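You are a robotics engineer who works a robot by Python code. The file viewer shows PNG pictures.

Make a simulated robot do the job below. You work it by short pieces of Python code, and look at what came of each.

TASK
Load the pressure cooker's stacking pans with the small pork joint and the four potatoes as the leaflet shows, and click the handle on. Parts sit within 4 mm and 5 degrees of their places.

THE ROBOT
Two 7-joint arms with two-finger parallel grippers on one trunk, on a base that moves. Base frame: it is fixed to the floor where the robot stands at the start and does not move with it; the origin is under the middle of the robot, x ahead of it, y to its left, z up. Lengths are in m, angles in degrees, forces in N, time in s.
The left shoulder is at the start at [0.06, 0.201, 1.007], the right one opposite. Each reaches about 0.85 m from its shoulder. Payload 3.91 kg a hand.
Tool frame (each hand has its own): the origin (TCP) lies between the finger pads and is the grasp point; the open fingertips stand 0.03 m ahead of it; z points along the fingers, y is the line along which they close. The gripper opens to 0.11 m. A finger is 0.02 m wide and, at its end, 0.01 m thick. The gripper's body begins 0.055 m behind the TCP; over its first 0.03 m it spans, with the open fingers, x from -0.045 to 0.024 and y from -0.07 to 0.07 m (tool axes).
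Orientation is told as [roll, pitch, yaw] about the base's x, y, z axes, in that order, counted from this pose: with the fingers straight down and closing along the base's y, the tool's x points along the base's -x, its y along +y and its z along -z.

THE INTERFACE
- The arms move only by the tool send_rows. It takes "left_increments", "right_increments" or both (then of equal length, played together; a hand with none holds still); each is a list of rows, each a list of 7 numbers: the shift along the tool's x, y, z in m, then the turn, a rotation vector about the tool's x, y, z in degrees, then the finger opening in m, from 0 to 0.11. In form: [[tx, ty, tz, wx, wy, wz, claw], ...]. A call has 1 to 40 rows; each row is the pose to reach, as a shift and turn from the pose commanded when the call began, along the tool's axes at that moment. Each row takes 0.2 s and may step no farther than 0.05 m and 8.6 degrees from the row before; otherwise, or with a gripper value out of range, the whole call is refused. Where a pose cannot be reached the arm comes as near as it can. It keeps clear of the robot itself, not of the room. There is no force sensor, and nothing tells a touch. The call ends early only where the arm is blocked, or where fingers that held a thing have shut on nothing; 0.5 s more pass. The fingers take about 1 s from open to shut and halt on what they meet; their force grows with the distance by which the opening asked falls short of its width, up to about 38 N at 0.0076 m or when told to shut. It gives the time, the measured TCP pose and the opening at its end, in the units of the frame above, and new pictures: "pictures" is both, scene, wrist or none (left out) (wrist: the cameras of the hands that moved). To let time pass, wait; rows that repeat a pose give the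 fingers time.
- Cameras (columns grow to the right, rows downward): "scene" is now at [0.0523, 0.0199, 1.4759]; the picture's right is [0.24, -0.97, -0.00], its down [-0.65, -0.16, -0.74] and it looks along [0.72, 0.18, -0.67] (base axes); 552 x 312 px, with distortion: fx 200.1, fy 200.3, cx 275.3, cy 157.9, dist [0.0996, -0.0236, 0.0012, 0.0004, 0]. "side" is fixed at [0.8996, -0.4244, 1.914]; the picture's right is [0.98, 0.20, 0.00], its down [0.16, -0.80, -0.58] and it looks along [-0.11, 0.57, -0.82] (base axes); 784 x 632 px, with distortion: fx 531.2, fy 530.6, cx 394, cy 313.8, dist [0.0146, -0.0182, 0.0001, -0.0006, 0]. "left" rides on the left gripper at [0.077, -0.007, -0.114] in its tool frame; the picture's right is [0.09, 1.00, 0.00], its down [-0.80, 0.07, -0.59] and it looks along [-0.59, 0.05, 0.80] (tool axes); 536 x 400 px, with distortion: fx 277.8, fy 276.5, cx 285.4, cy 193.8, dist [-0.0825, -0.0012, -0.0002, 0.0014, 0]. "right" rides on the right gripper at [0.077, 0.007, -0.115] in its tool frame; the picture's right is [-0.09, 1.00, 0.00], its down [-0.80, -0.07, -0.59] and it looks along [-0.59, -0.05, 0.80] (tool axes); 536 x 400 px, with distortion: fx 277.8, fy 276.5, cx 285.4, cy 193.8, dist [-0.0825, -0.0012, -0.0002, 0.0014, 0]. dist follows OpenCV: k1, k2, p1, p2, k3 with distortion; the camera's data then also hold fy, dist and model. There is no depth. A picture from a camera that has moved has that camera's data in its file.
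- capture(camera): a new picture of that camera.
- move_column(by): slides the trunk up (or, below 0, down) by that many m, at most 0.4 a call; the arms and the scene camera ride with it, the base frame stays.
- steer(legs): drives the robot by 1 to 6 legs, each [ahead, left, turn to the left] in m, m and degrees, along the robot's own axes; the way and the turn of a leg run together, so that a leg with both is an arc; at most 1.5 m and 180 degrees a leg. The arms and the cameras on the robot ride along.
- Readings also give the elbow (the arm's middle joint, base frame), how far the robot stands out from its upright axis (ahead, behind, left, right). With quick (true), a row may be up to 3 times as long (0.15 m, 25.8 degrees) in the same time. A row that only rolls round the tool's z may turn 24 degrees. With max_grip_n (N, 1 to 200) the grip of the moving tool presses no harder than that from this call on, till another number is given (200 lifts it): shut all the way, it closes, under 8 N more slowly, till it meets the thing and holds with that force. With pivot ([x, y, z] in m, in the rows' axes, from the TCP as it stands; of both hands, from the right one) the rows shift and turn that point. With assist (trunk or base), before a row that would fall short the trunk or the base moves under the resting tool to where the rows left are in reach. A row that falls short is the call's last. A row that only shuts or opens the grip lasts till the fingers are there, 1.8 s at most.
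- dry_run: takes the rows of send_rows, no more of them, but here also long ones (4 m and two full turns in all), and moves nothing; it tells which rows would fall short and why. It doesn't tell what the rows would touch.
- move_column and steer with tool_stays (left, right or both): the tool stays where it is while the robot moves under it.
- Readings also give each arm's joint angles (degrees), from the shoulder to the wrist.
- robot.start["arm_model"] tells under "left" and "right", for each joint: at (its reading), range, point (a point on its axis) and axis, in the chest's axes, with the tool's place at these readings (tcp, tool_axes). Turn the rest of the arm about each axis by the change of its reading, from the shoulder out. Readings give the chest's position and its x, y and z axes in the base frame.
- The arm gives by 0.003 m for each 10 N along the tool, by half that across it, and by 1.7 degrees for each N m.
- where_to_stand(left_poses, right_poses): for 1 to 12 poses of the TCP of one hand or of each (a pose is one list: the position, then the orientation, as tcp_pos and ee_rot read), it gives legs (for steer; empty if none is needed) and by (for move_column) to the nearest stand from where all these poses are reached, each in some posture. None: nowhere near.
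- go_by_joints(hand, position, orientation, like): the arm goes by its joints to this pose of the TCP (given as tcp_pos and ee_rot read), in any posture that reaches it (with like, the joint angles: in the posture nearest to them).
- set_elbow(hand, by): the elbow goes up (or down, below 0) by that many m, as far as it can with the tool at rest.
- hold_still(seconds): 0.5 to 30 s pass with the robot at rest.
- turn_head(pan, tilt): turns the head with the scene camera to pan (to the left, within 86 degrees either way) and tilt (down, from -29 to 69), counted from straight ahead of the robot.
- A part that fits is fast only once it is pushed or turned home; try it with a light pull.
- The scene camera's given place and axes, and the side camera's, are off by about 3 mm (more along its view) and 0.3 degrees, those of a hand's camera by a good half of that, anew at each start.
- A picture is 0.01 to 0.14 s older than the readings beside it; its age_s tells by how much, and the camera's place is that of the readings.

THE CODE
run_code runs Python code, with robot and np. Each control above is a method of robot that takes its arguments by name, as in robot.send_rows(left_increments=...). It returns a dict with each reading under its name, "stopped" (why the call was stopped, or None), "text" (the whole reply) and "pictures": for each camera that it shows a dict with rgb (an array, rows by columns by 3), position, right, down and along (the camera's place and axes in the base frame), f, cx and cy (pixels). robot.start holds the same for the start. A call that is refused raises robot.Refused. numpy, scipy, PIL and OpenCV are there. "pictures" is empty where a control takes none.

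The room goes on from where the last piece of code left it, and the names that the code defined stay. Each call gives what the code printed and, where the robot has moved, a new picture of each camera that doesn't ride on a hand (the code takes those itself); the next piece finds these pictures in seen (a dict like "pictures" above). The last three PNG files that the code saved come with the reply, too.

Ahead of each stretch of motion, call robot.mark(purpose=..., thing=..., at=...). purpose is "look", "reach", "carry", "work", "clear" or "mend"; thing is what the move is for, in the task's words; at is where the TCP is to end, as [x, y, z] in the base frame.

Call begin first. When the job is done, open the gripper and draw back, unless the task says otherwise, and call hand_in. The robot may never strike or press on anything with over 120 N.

Request:
begin()

```text
The code runs in /workdir/runs/start0.
clock: 0.0
left_tcp_pos: [0.3396, 0.3417, 1.1571]
left_ee_rot: [0.0, 0.0, 0.0]
left_opening: 0.1099
left_joint angles: [0.0, -5.1, -2.0, 86.6, -20.4, 97.2, -4.8]
left_elbow: [0.0294, 0.3159, 1.3223]
right_tcp_pos: [0.3295, -0.2919, 1.1333]
right_ee_rot: [0.0, 0.0, 0.0]
right_opening: 0.1101
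right_joint angles: [1.1, -7.4, 6.4, 95.7, -19.2, 93.3, 4.4]
right_elbow: [0.0157, -0.3159, 1.3212]
trunk travel left (down, up): [-0.451, 0.139]
robot x, y, heading: [-0.0023, 0.0, 0.0]
stands out: [0.384, 0.287, 0.413, 0.378]
chest position: [0.0008, 0.0001, 1.0055]
chest axes: [[1.0, 0.0, -0.0008], [0.0, 1.0, -0.0001], [0.0008, 0.0001, 1.0]]
head pan, tilt: [13.7, 42.2]
at 0 s; pictures: scene, side
```

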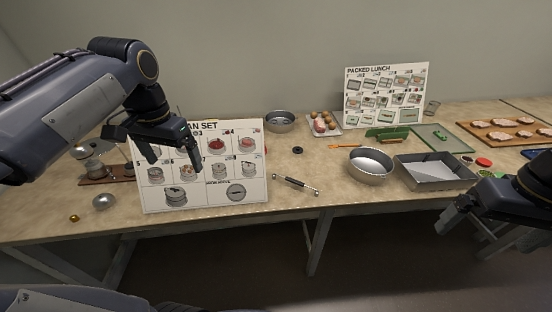

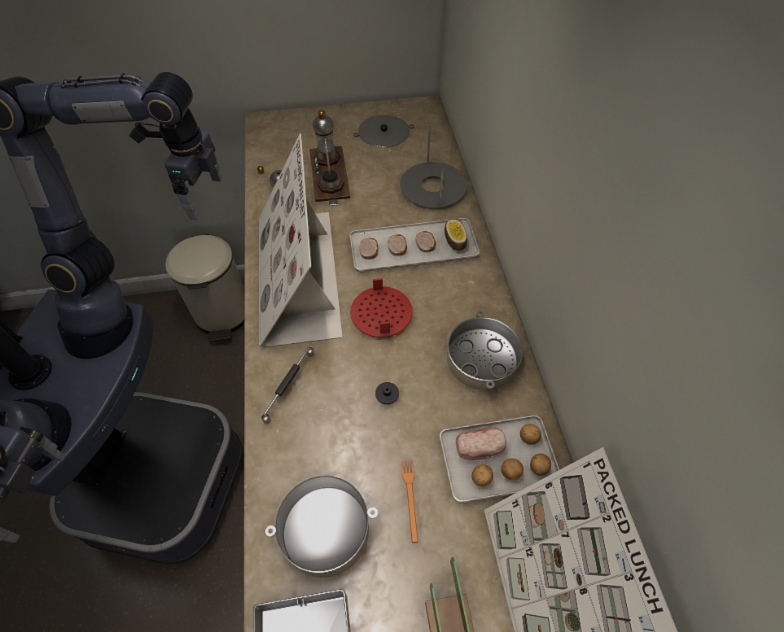

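```python
from PIL import Image
import cv2
def sv(p,name,box=None,s=1):
    im=Image.fromarray(p['rgb'] if isinstance(p,dict) else p)
    if box: im=im.crop(box)
    if s!=1: im=im.resize((int(im.width*s),int(im.height*s)),Image.LANCZOS)
    im.save(name)
print(robot.start.keys())
P=robot.start['pictures']
print({k:(v if k!='rgb' else v.shape) for k,v in P['scene'].items()})
sv(P['scene'],'a.png',(120,105,290,225),6)
l=robot.capture(camera='left'); r=robot.capture(camera='right')
print(l['text'])
sv(l['pictures']['left'],'l.png',None,2); sv(r['pictures']['right'],'r.png',None,2)
print(robot.start['arm_model'])
```

```text
dict_keys(['stopped', 'text', 'clock', 'left_tcp_pos', 'left_ee_rot', 'left_opening', 'left_joint angles', 'left_elbow', 'right_tcp_pos', 'right_ee_rot', 'right_opening', 'right_joint angles', 'right_elbow', 'trunk travel left (down, up)', 'robot x, y, heading', 'stands out', 'chest position', 'chest axes', 'head pan, tilt', 'pictures', 'arm_model'])
{'position': array([0.0523, 0.0199, 1.4759]), 'right': array([ 2.368e-01, -9.716e-01, -1.000e-04]), 'down': array([-0.6531, -0.1591, -0.7404]), 'along': array([ 0.7193,  0.1754, -0.6722]), 'f': 200.1, 'cx': 275.3, 'cy': 157.9, 'fy': 200.3, 'dist': array([ 0.0996, -0.0236,  0.0012,  0.0004,  0.    ]), 'model': 'radial', 'age_s': 0.09, 'rgb': (312, 552, 3)}
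taken
{'left': {'at': [0.01, -5.09, -1.99, 86.63, -20.38, 97.24, -4.81], 'range': [[-129.0, 129.0], [-84.0, 118.0], [-147.0, 147.0], [2.0, 152.0], [-164.0, 164.0], [-115.0, 115.0], [-172.0, 172.0]], 'point': [[0.0593, 0.1461, -0.1509], [0.0592, 0.2013, 0.0003], [0.0501, 0.2359, 0.0952], [0.029, 0.3167, 0.3165], [0.1276, 0.325, 0.3292], [0.3373, 0.3427, 0.3562], [0.3374, 0.3427, 0.2862]], 'axis': [[-0.0008, 0.3428, 0.9394], [0.0, 0.9394, -0.3428], [0.0894, -0.3414, -0.9357], [-0.0345, 0.9378, -0.3455], [-0.9884, -0.0832, -0.127], [-0.0838, 0.9965, 0.0], [-0.0009, 0.0, 1.0]], 'slides': [False, False, False, False, False, False, False], 'tcp': [0.3375, 0.3427, 0.1512], 'tool_axes': [[-1.0, 0.0, -0.0009], [0.0, 1.0, 0.0], [0.0009, 0.0, -1.0]]}, 'right': {'at': [1.14, -7.36, 6.4, 95.75, -19.18, 93.26, 4.37], 'range': [[-129.0, 129.0], [-84.0, 118.0], [-147.0, 147.0], [2.0, 152.0], [-164.0, 164.0], [-115.0, 115.0], [-172.0, 172.0]], 'point': [[0.0593, -0.1463, -0.1509], [0.0592, -0.2015, 0.0003], [0.0461, -0.2357, 0.0948], [0.0156, -0.3157, 0.3154], [0.115, -0.3081, 0.3212], [0.3262, -0.2919, 0.3334], [0.3263, -0.2919, 0.2634]], 'axis': [[0.0008, 0.343, -0.9394], [0.0197, 0.9392, 0.3429], [-0.1289, -0.3378, 0.9324], [-0.0909, 0.9403, 0.3281], [0.9954, 0.0761, 0.0577], [-0.0763, 0.9971, 0.0001], [0.0009, 0.0001, -1.0]], 'slides': [False, False, False, False, False, False, False], 'tcp': [0.3264, -0.2919, 0.1284], 'tool_axes': [[-1.0, 0.0, -0.0009], [0.0, 1.0, 0.0001], [0.0009, 0.0001, -1.0]]}}
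at 0 s; pictures: a.png, l.png, r.png
```

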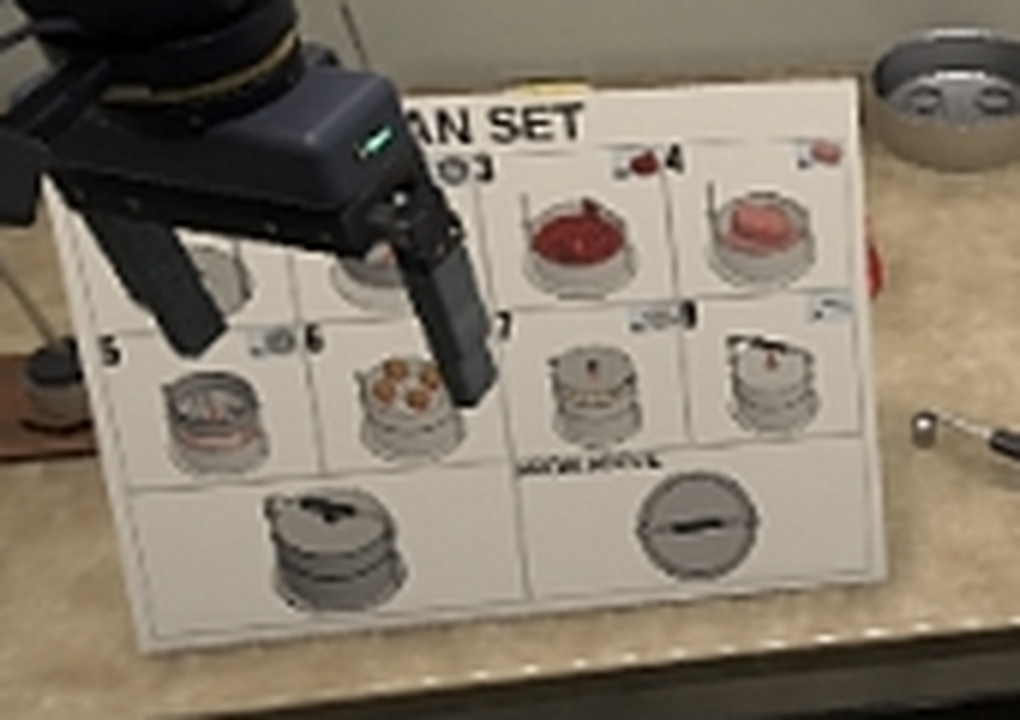

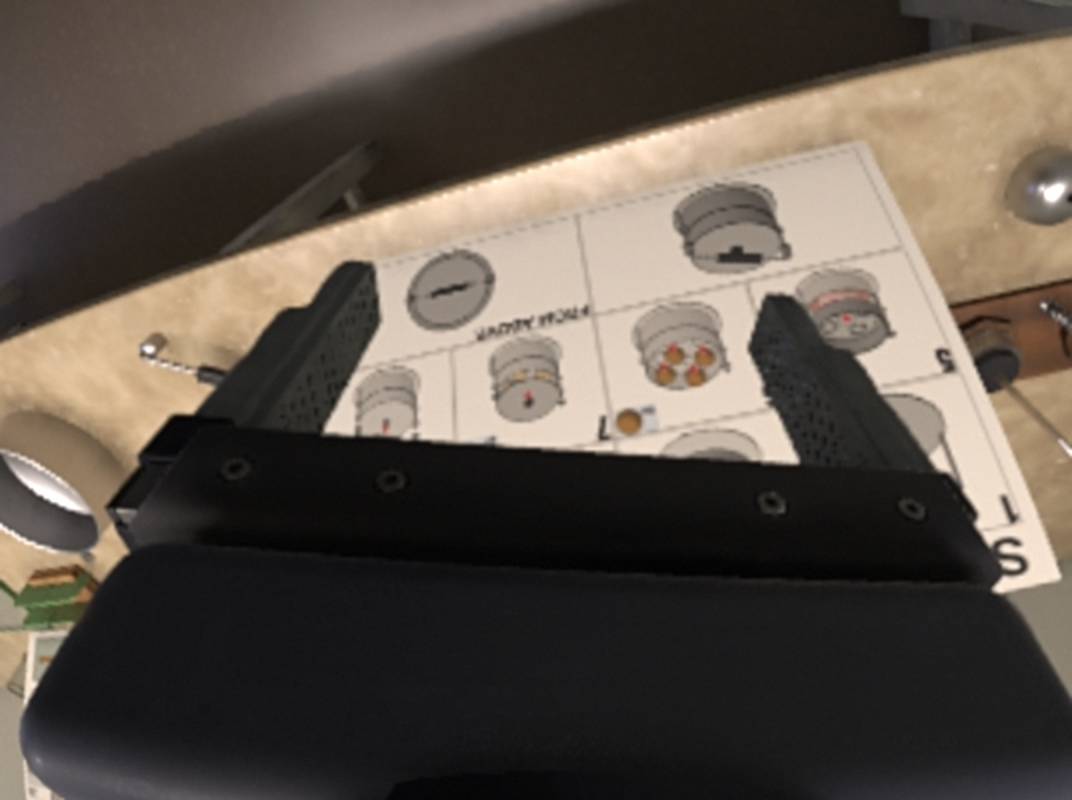

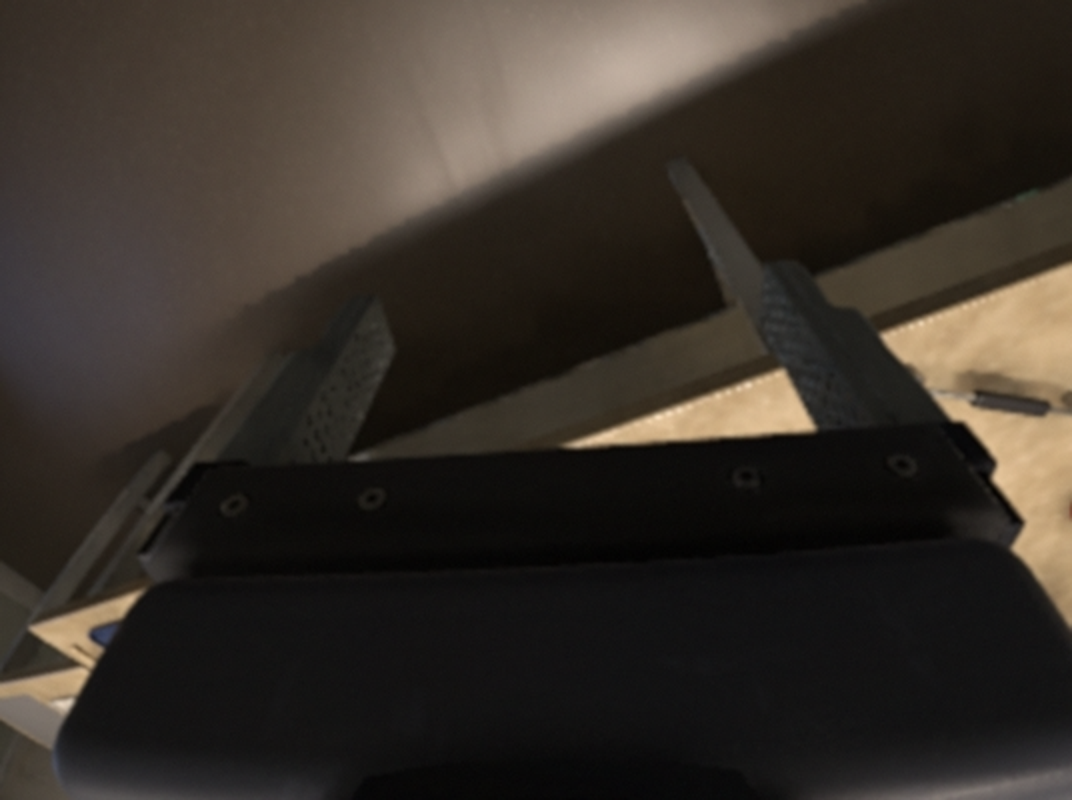

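```python
S=P['side']
sv(S,'a.png',(300,90,500,290),5)
sv(S,'b.png',(240,260,560,510),4)
sv(np.ascontiguousarray(l['pictures']['left']['rgb'][::-1,::-1]),'c.png',(0,90,380,340),4)
```

```text
at 0 s; pictures: a.png, b.png, c.png
```

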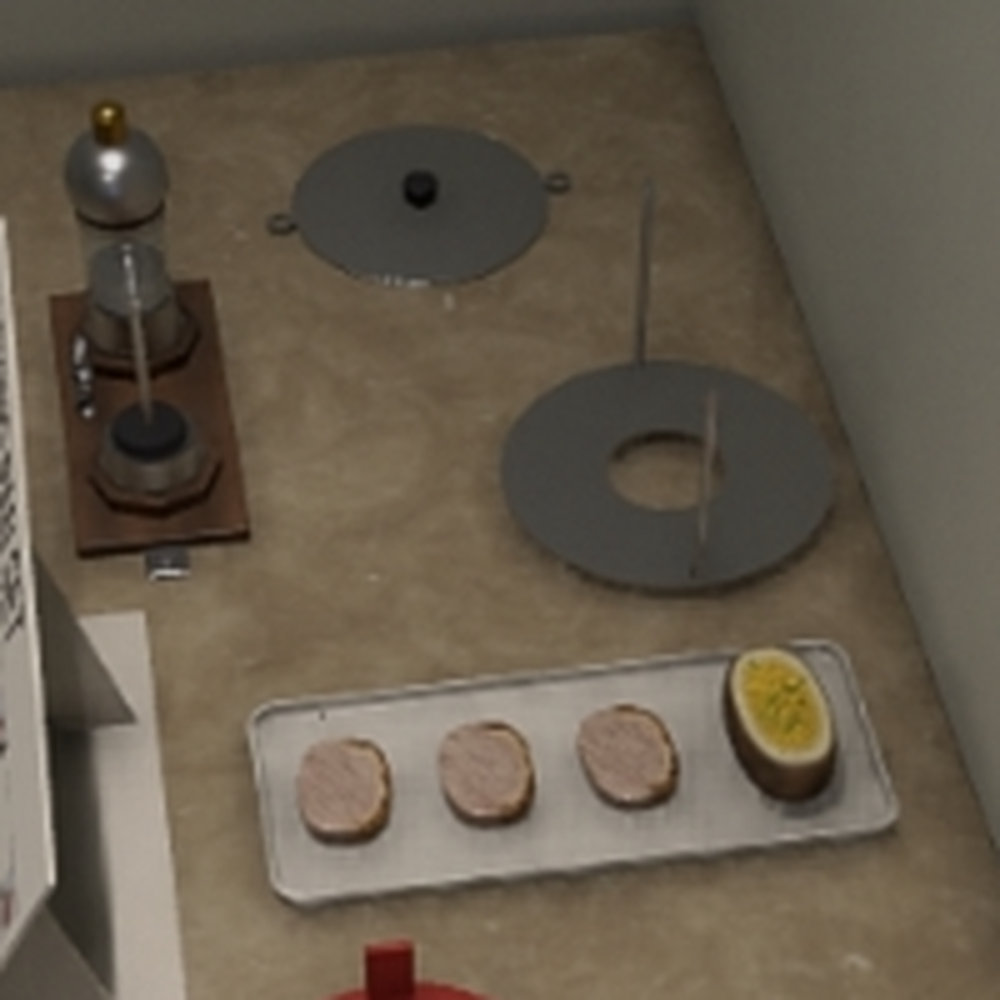

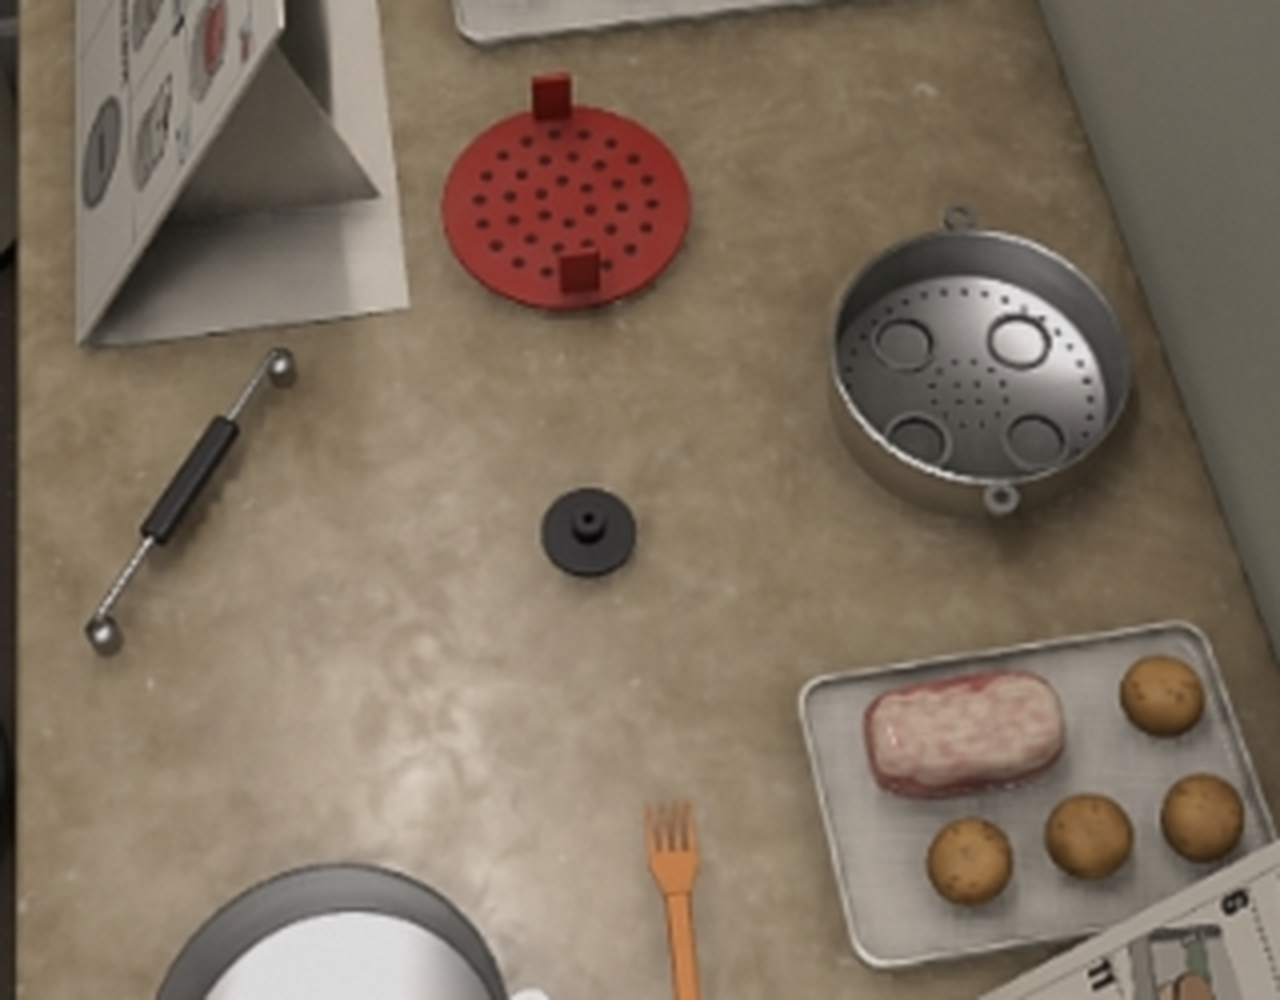

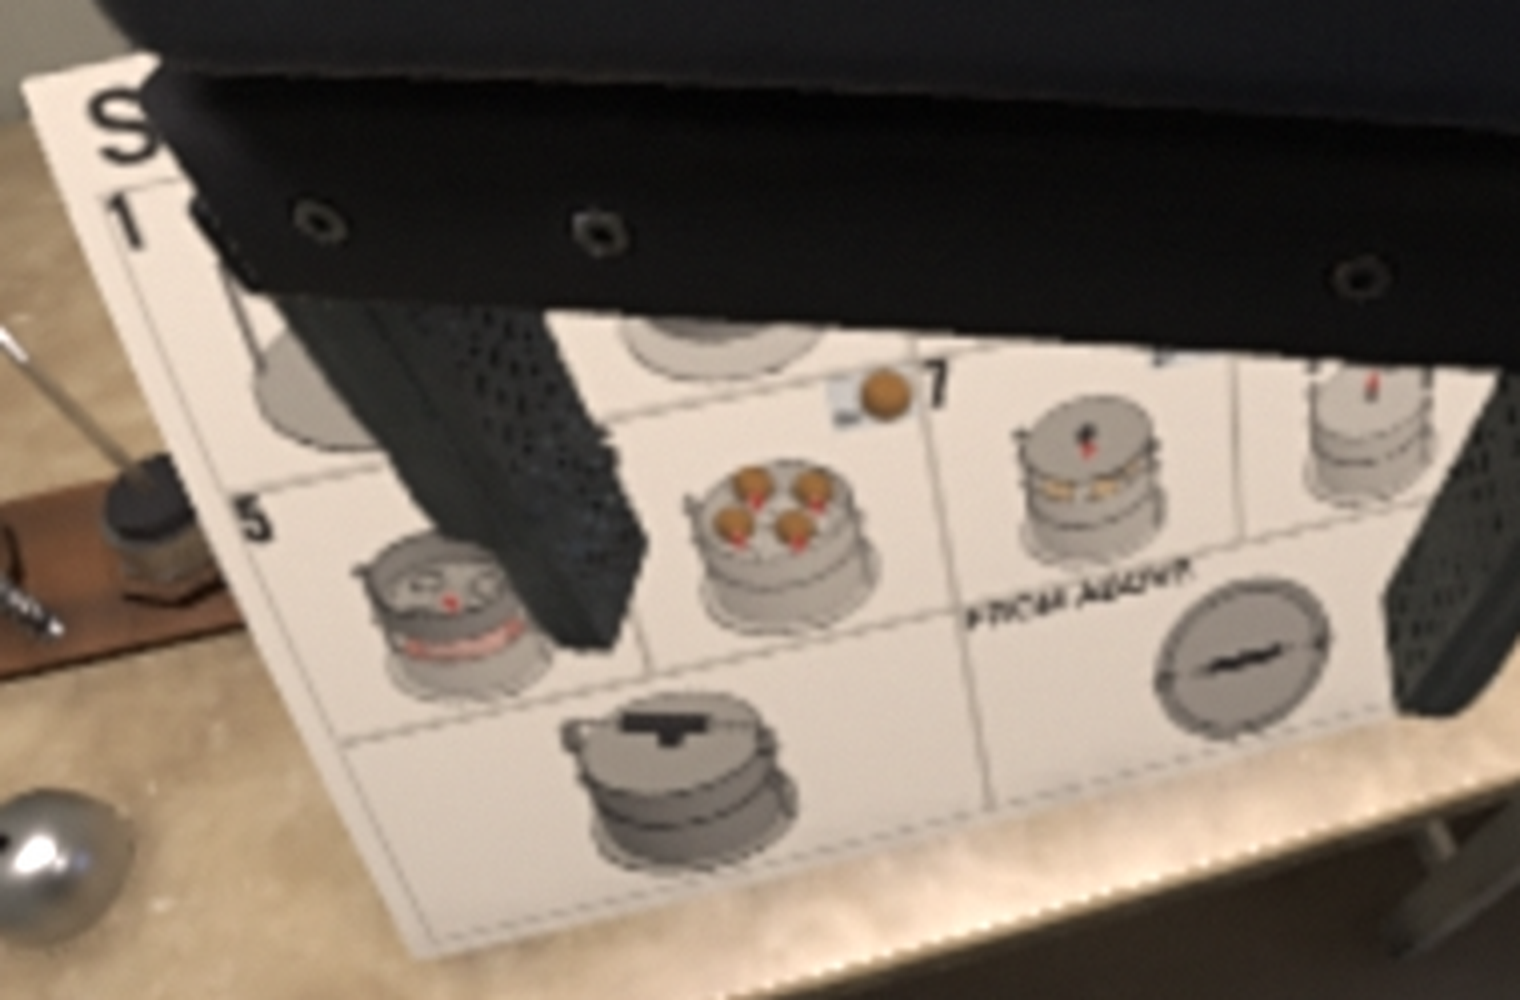

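```python
from scipy.spatial.transform import Rotation as Rot
from scipy.optimize import least_squares
np.set_printoptions(precision=4,suppress=True,linewidth=150)
def KK(p): return np.array([[p['f'],0,p['cx']],[0,p.get('fy',p['f']),p['cy']],[0,0,1.]])
def RC(p):
    M=np.array([p['right'],p['down'],p['along']],float).T
    u,s,vt=np.linalg.svd(M); return u@vt
def ray(p,uv):
    uv=np.array(uv,float).reshape(-1,1,2)
    n=cv2.undistortPointsIter(uv,KK(p),np.array(p['dist'],float),None,None,(3,100,1e-10)).reshape(-1,2)
    d=np.c_[n,np.ones(len(n))]@RC(p).T
    return d/np.linalg.norm(d,axis=1)[:,None]
def proj(p,X):
    X=np.array(X,float).reshape(-1,3)
    c=(X-p['position'])@RC(p)
    uv,_=cv2.projectPoints(c,np.zeros(3),np.zeros(3),KK(p),np.array(p['dist'],float))
    return uv.reshape(-1,2)
def onz(p,uv,z):
    d=ray(p,uv); t=(z-p['position'][2])/d[:,2]
    return np.squeeze(p['position']+d*t[:,None])
def tri(*obs):
    A=np.zeros((3,3));b=np.zeros(3)
    for p,uv in obs:
        d=ray(p,uv)[0];M=np.eye(3)-np.outer(d,d);A+=M;b+=M@p['position']
    X=np.linalg.solve(A,b)
    return X,[np.round(proj(p,X)[0]-uv,1) for p,uv in obs]
from PIL import ImageDraw
def zoom(p,name,box,s,pts=None,lines=None,grid=10,gain=None):
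    a=p['rgb']
    if gain: a=np.clip(255*(a/255.)**gain,0,255).astype(np.uint8)
    im=Image.fromarray(a).crop(box)
    im=im.resize((int(im.width*s),int(im.height*s)),Image.BICUBIC)
    d=ImageDraw.Draw(im)
    T=lambda q:((q[0]+.5-box[0])*s,(q[1]+.5-box[1])*s)
    if grid:
        for u in range((box[0]//grid+1)*grid,box[2],grid):
            x=T((u,0))[0]; d.line([(x,0),(x,7)],fill=(255,255,0)); d.text((x-8,8),str(u),fill=(255,255,0))
        for v in range((box[1]//grid+1)*grid,box[3],grid):
            y=T((0,v))[1]; d.line([(0,y),(7,y)],fill=(255,255,0)); d.text((9,y-5),str(v),fill=(255,255,0))
    if pts is not None:
        for q in pts:
            x,y=T(q); d.ellipse([x-1.5,y-1.5,x+1.5,y+1.5],fill=(0,255,0))
    if lines is not None:
        for L in lines: d.line([T(q) for q in L],fill=(0,255,255),width=1)
    if name: im.save(name)
    return im
def avgcap(cam,n=6):
    ps=[robot.capture(camera=cam)['pictures'][cam] for i in range(n)]
    p=dict(ps[0]); p['rgb']=np.mean([q['rgb'].astype(float) for q in ps],0).round().astype(np.uint8)
    return p
C0=avgcap('scene'); S0=avgcap('side')
print(robot.capture(camera='side').keys())
zoom(C0,'a.png',(255,100,405,205),9)
zoom(S0,'b.png',(255,465,385,585),9)
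zoom(C0,'c.png',(50,90,200,230),8)
```

```text
dict_keys(['stopped', 'text', 'taken', 'pictures'])
at 0 s; pictures: a.png, b.png, c.png
```

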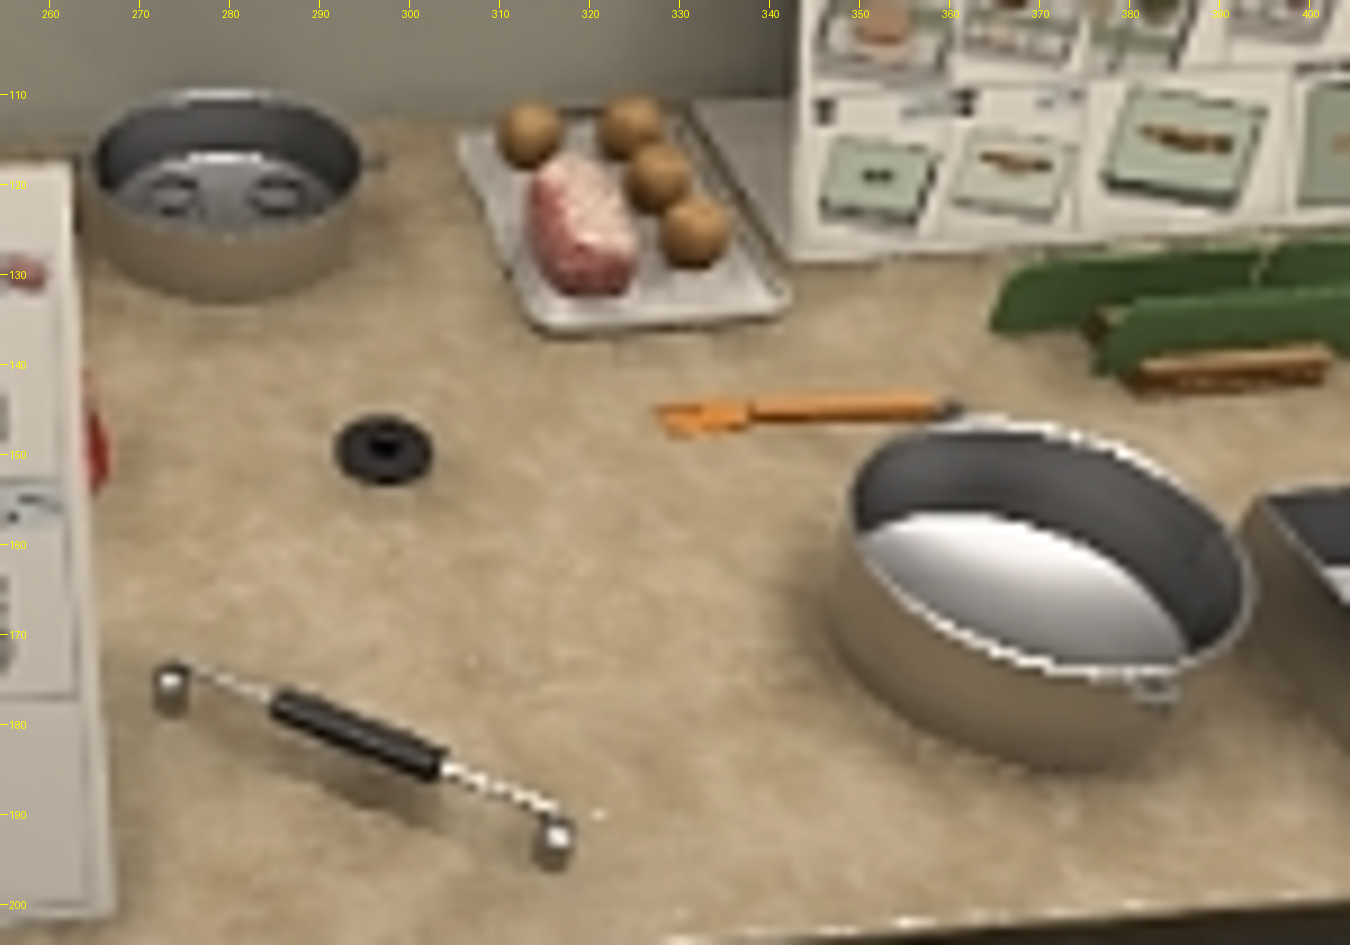

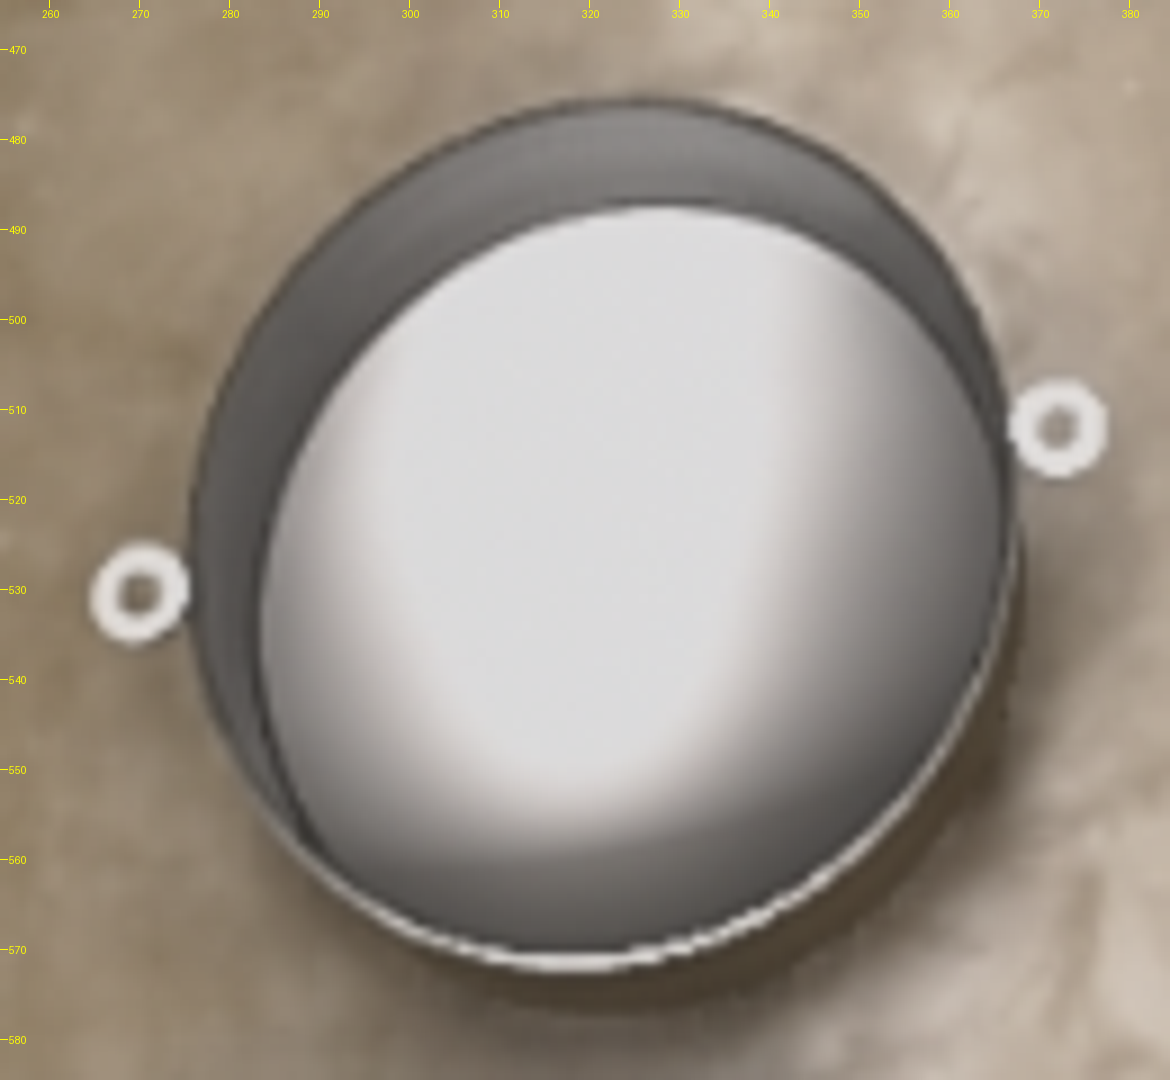

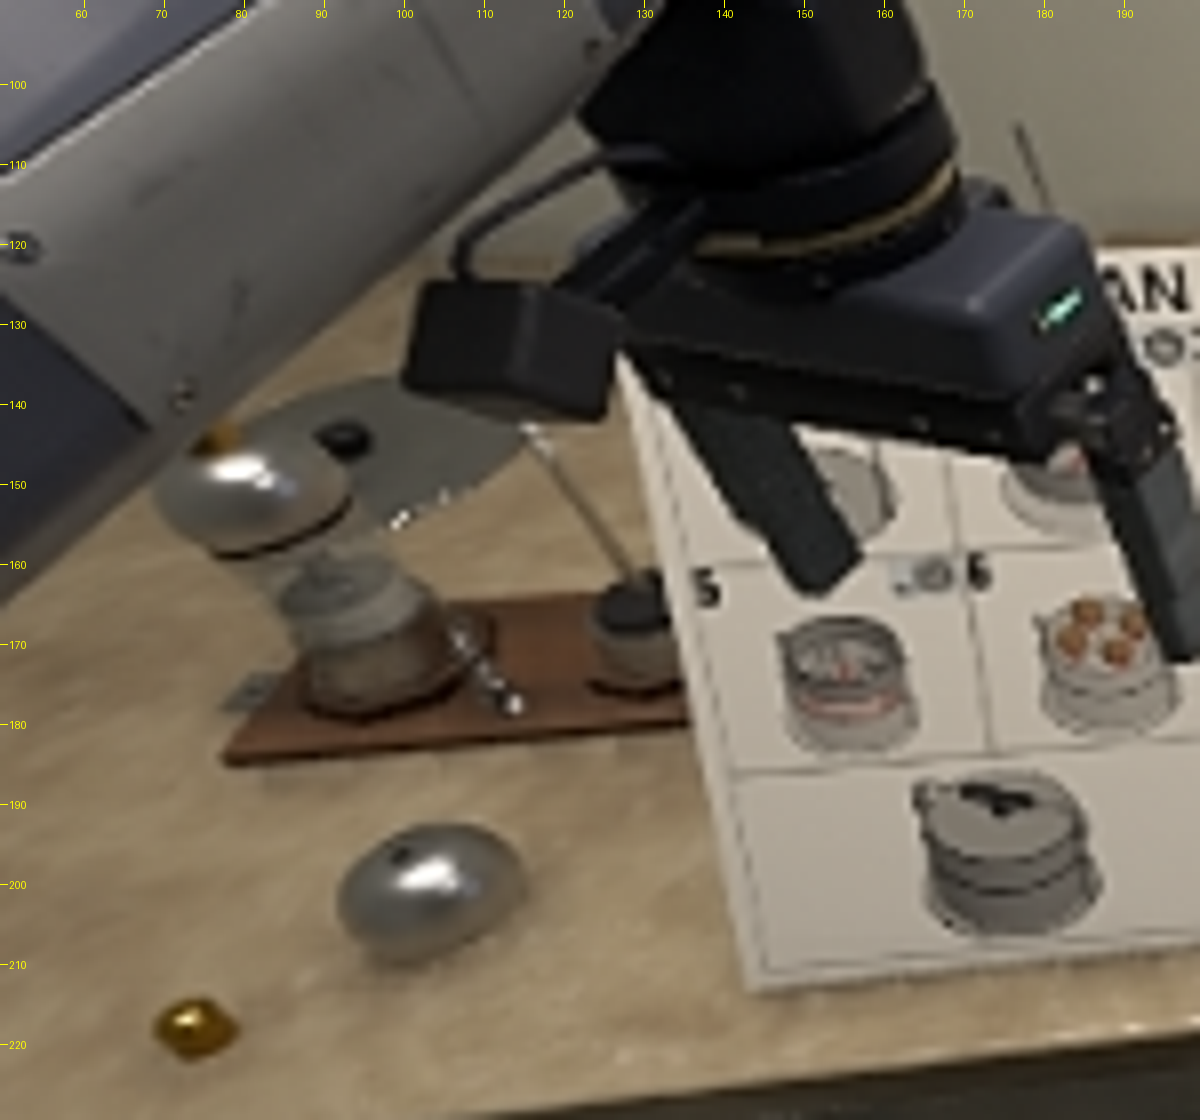

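```python
prs={'disc':((297.1,149.7),(386.8,392.7)),'eyeN':((382.6,175.5),(269.9,530.4)),'eyeF':((359.6,145),(372,512)),
'leafBR':((267.3,201.5),(260,345.5)),'leafTR':((262.3,117.7),(310,266.5)),'pot1':((313.3,114.6),(530.2,433.7)),'pot2':((324.6,114),(540.2,464)),'pot3':((327.6,119.3),(511.8,468.5)),'pot4':((331.6,125.3),(482,474.6)),
'capA':((273.4,176),(310,351.7)),'capB':((316,193),(265.3,418.3)),'knob':((92.3,144.3),(383.8,127.5)),'brass':((74,218),(261,169.5)),'leafTL':((126.3,133),(301,133)),'rodN':((176.7,104.8),(442.3,167.3)),'forktip':((328,146.3),(407,460.5))}
for k,(a,b) in prs.items(): print(k,*tri((C0,a),(S0,b)))
zoom(S0,'a.png',(345,105,475,215),10)
zoom(S0,'b.png',(440,300,535,400),11)
zoom(S0,'c.png',(250,335,330,430),11)
```

```text
disc [0.781  0.0906 0.8689] [array([0.2, 0.2]), array([ 0.3, -0.6])]
eyeN [ 0.6408 -0.2407  0.9252] [array([0.6, 0.3]), array([ 0.8, -1. ])]
eyeF [ 0.8103 -0.1739  0.9231] [array([0.5, 0.3]), array([ 0.7, -1.2])]
leafBR [0.4683 0.1513 0.8668] [array([0., 0.]), array([ 0., -0.])]
leafTR [0.6088 0.1996 1.126 ] [array([0.1, 0.1]), array([ 0.1, -0.3])]
pot1 [1.0889 0.0489 0.8865] [array([0.2, 0.2]), array([ 0.3, -0.7])]
pot2 [ 1.1112 -0.0117  0.8862] [array([0.1, 0.1]), array([ 0.1, -0.3])]
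pot3 [ 1.0571 -0.0316  0.8863] [array([0.1, 0.1]), array([ 0.2, -0.4])]
pot4 [ 1.001  -0.0551  0.8865] [array([0.2, 0.1]), array([ 0.2, -0.5])]
capA [0.5883 0.1568 0.8726] [array([0.4, 0.3]), array([ 0.4, -0.8])]
capB [ 0.5434 -0.0187  0.8725] [array([0.6, 0.4]), array([ 0.7, -1. ])]
knob [0.5827 0.9931 0.8811] [array([0.4, 0.2]), array([-0. , -0.5])]
brass [0.2676 0.7301 0.876 ] [array([0.4, 0.2]), array([ 0. , -0.3])]
leafTL [0.4625 0.6066 1.1032] [array([-3.7, -2.5]), array([0.1, 4.8])]
rodN [0.8052 0.6835 1.0082] [array([0.1, 0.1]), array([ 0. , -0.2])]
forktip [ 0.8512 -0.0481  0.8615] [array([0., 0.]), array([ 0. , -0.1])]
at 0 s; pictures: a.png, b.png, c.png
```

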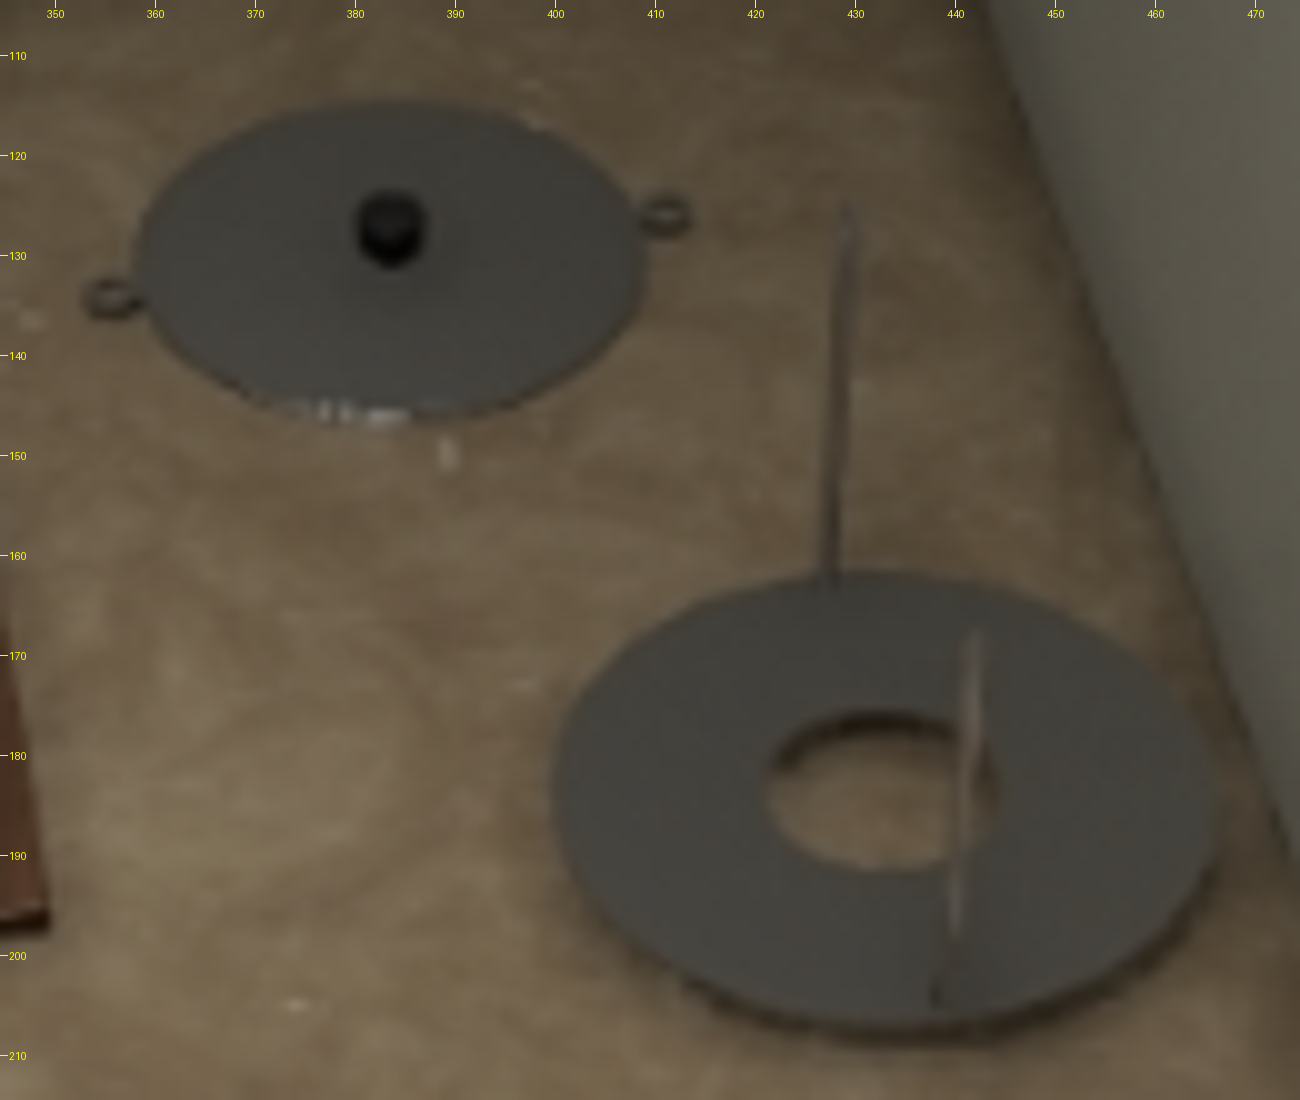

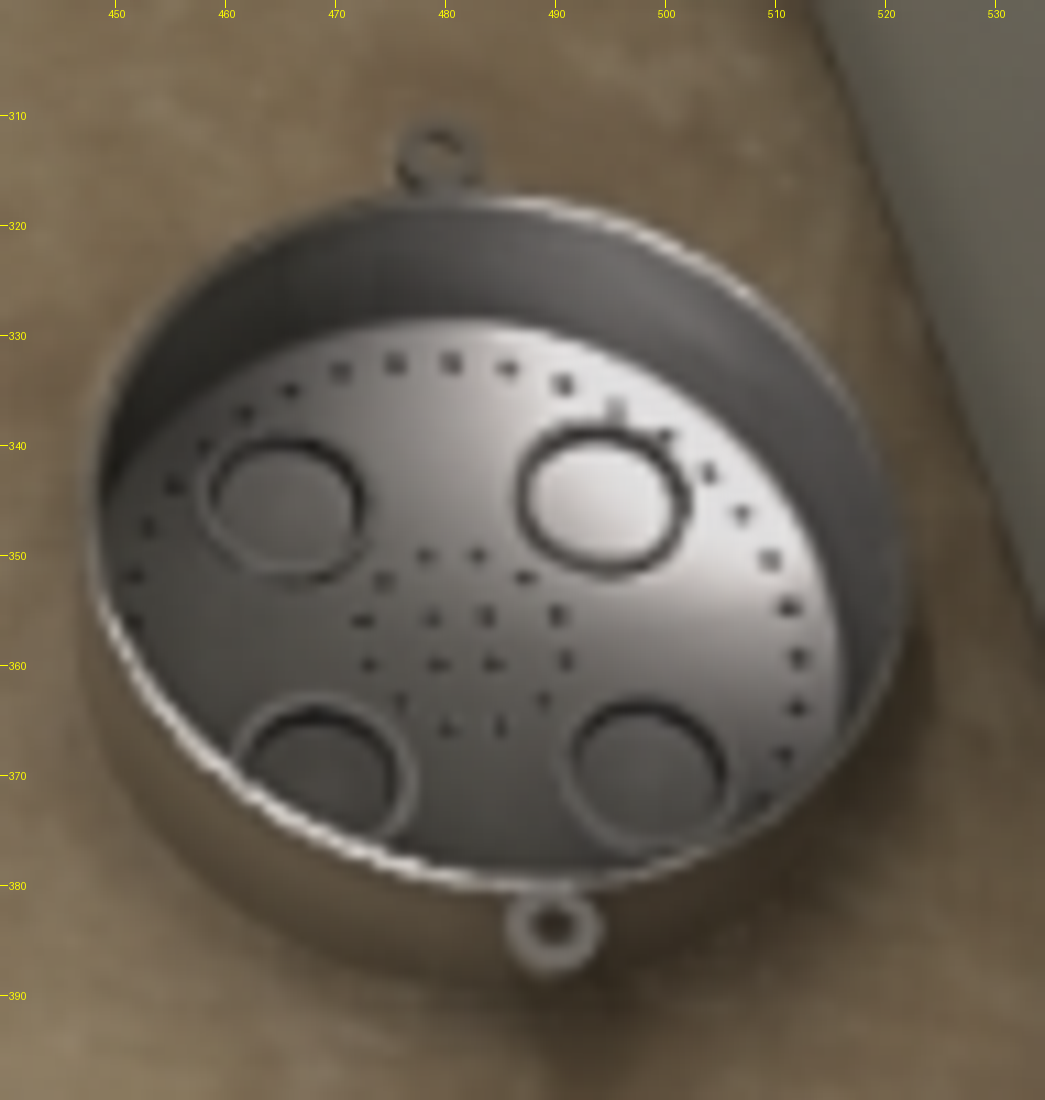

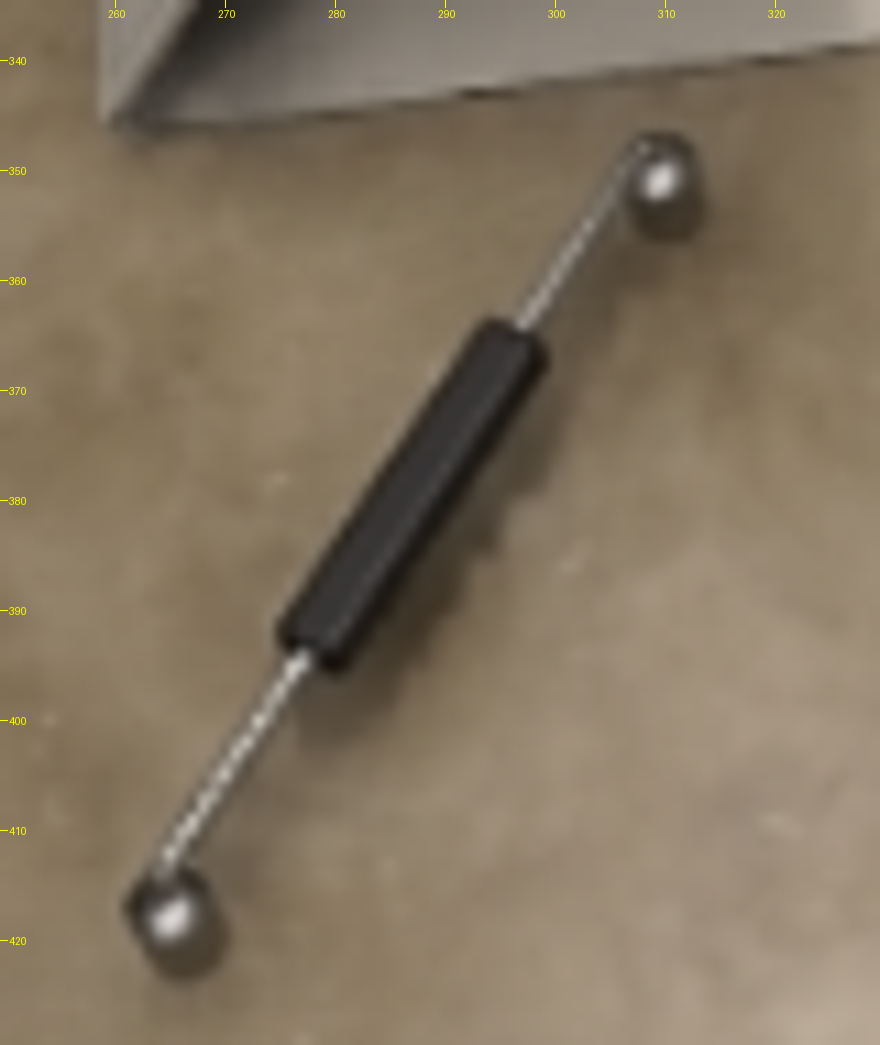

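```python
ZT=0.861
def ortho(p,z,xr,yr,res=0.001,name=None,grid=0.1,gain=None):
    xs=np.arange(xr[1],xr[0],-res); ys=np.arange(yr[1],yr[0],-res)
    X,Y=np.meshgrid(xs,ys,indexing='ij')
    c=(np.stack([X,Y,np.full_like(X,z)],-1)-p['position'])@RC(p)
    x=c[...,0]/c[...,2];y=c[...,1]/c[...,2];k1,k2,p1,p2,k3=p['dist'];r2=x*x+y*y
    bad=(c[...,2]<=0)|(r2>2.5)
    f=1+k1*r2+k2*r2**2+k3*r2**3
    u=p['f']*(x*f+2*p1*x*y+p2*(r2+2*x*x))+p['cx'];v=p['fy']*(y*f+p1*(r2+2*y*y)+2*p2*x*y)+p['cy']
    u[bad]=-10
    a=p['rgb']
    if gain: a=np.clip(255*(a/255.)**gain,0,255).astype(np.uint8)
    im=Image.fromarray(cv2.remap(a,u.astype(np.float32),v.astype(np.float32),cv2.INTER_CUBIC))
    d=ImageDraw.Draw(im,'RGBA')
    if grid:
        for gx in np.arange(np.ceil(xr[0]/grid)*grid,xr[1],grid):
            i=(xr[1]-gx)/res; d.line([(0,i),(im.width,i)],fill=(255,255,0,60)); d.text((2,i),'%.3f'%gx,fill=(255,255,0))
        for gy in np.arange(np.ceil(yr[0]/grid)*grid,yr[1],grid):
            j=(yr[1]-gy)/res; d.line([(j,0),(j,im.height)],fill=(255,255,0,60)); d.text((j,2),'%.3f'%gy,fill=(255,255,0))
    if name: im.save(name)
    return im
ortho(S0,ZT,(-0.1,1.3),(-0.5,1.3),0.0013,'a.png')
e=onz(S0,[(245,113),(244.5,400),(244,630),(439,95),(570,450)],ZT);print(e, np.degrees(np.arctan2(*(e[0]-e[2])[[1,0]])))
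print('rod bases',onz(S0,[(427.6,163),(438.2,205)],ZT+.008))
print('rod tips',onz(S0,[(429.3,124.5),(442.3,167.3)],1.008))
print('lid eyes',onz(S0,[(355.6,134.3),(410.9,126.1)],ZT+.003))
print('pan2 eyes',onz(S0,[(479.3,314.2),(489.8,384)],0.922))
print('pan1 eyes',onz(S0,[(269.9,530.4),(372,512)],0.924))
sv(S0,'b.png',(0,50,340,600),2)
zoom(S0,'c.png',(340,270,425,345),12)
```

```text
[[ 0.1124  1.0034  0.861 ]
 [ 0.4802  0.0153  0.861 ]
 [ 0.6329 -0.3933  0.861 ]
 [ 0.7245  1.2316  0.861 ]
 [ 1.1749  0.0395  0.861 ]] 110.43975048280711
rod bases [[0.7446 0.8635 0.869 ]
 [0.803  0.6908 0.869 ]]
rod tips [[0.7435 0.8551 1.008 ]
 [0.8053 0.6829 1.008 ]]
lid eyes [[0.4976 0.9622 0.864 ]
 [0.662  1.0385 0.864 ]]
pan2 eyes [[0.9533 0.2992 0.922 ]
 [0.9937 0.1251 0.922 ]]
pan1 eyes [[ 0.6396 -0.2423  0.924 ]
 [ 0.8095 -0.1764  0.924 ]]
at 0 s; pictures: a.png, b.png, c.png
```

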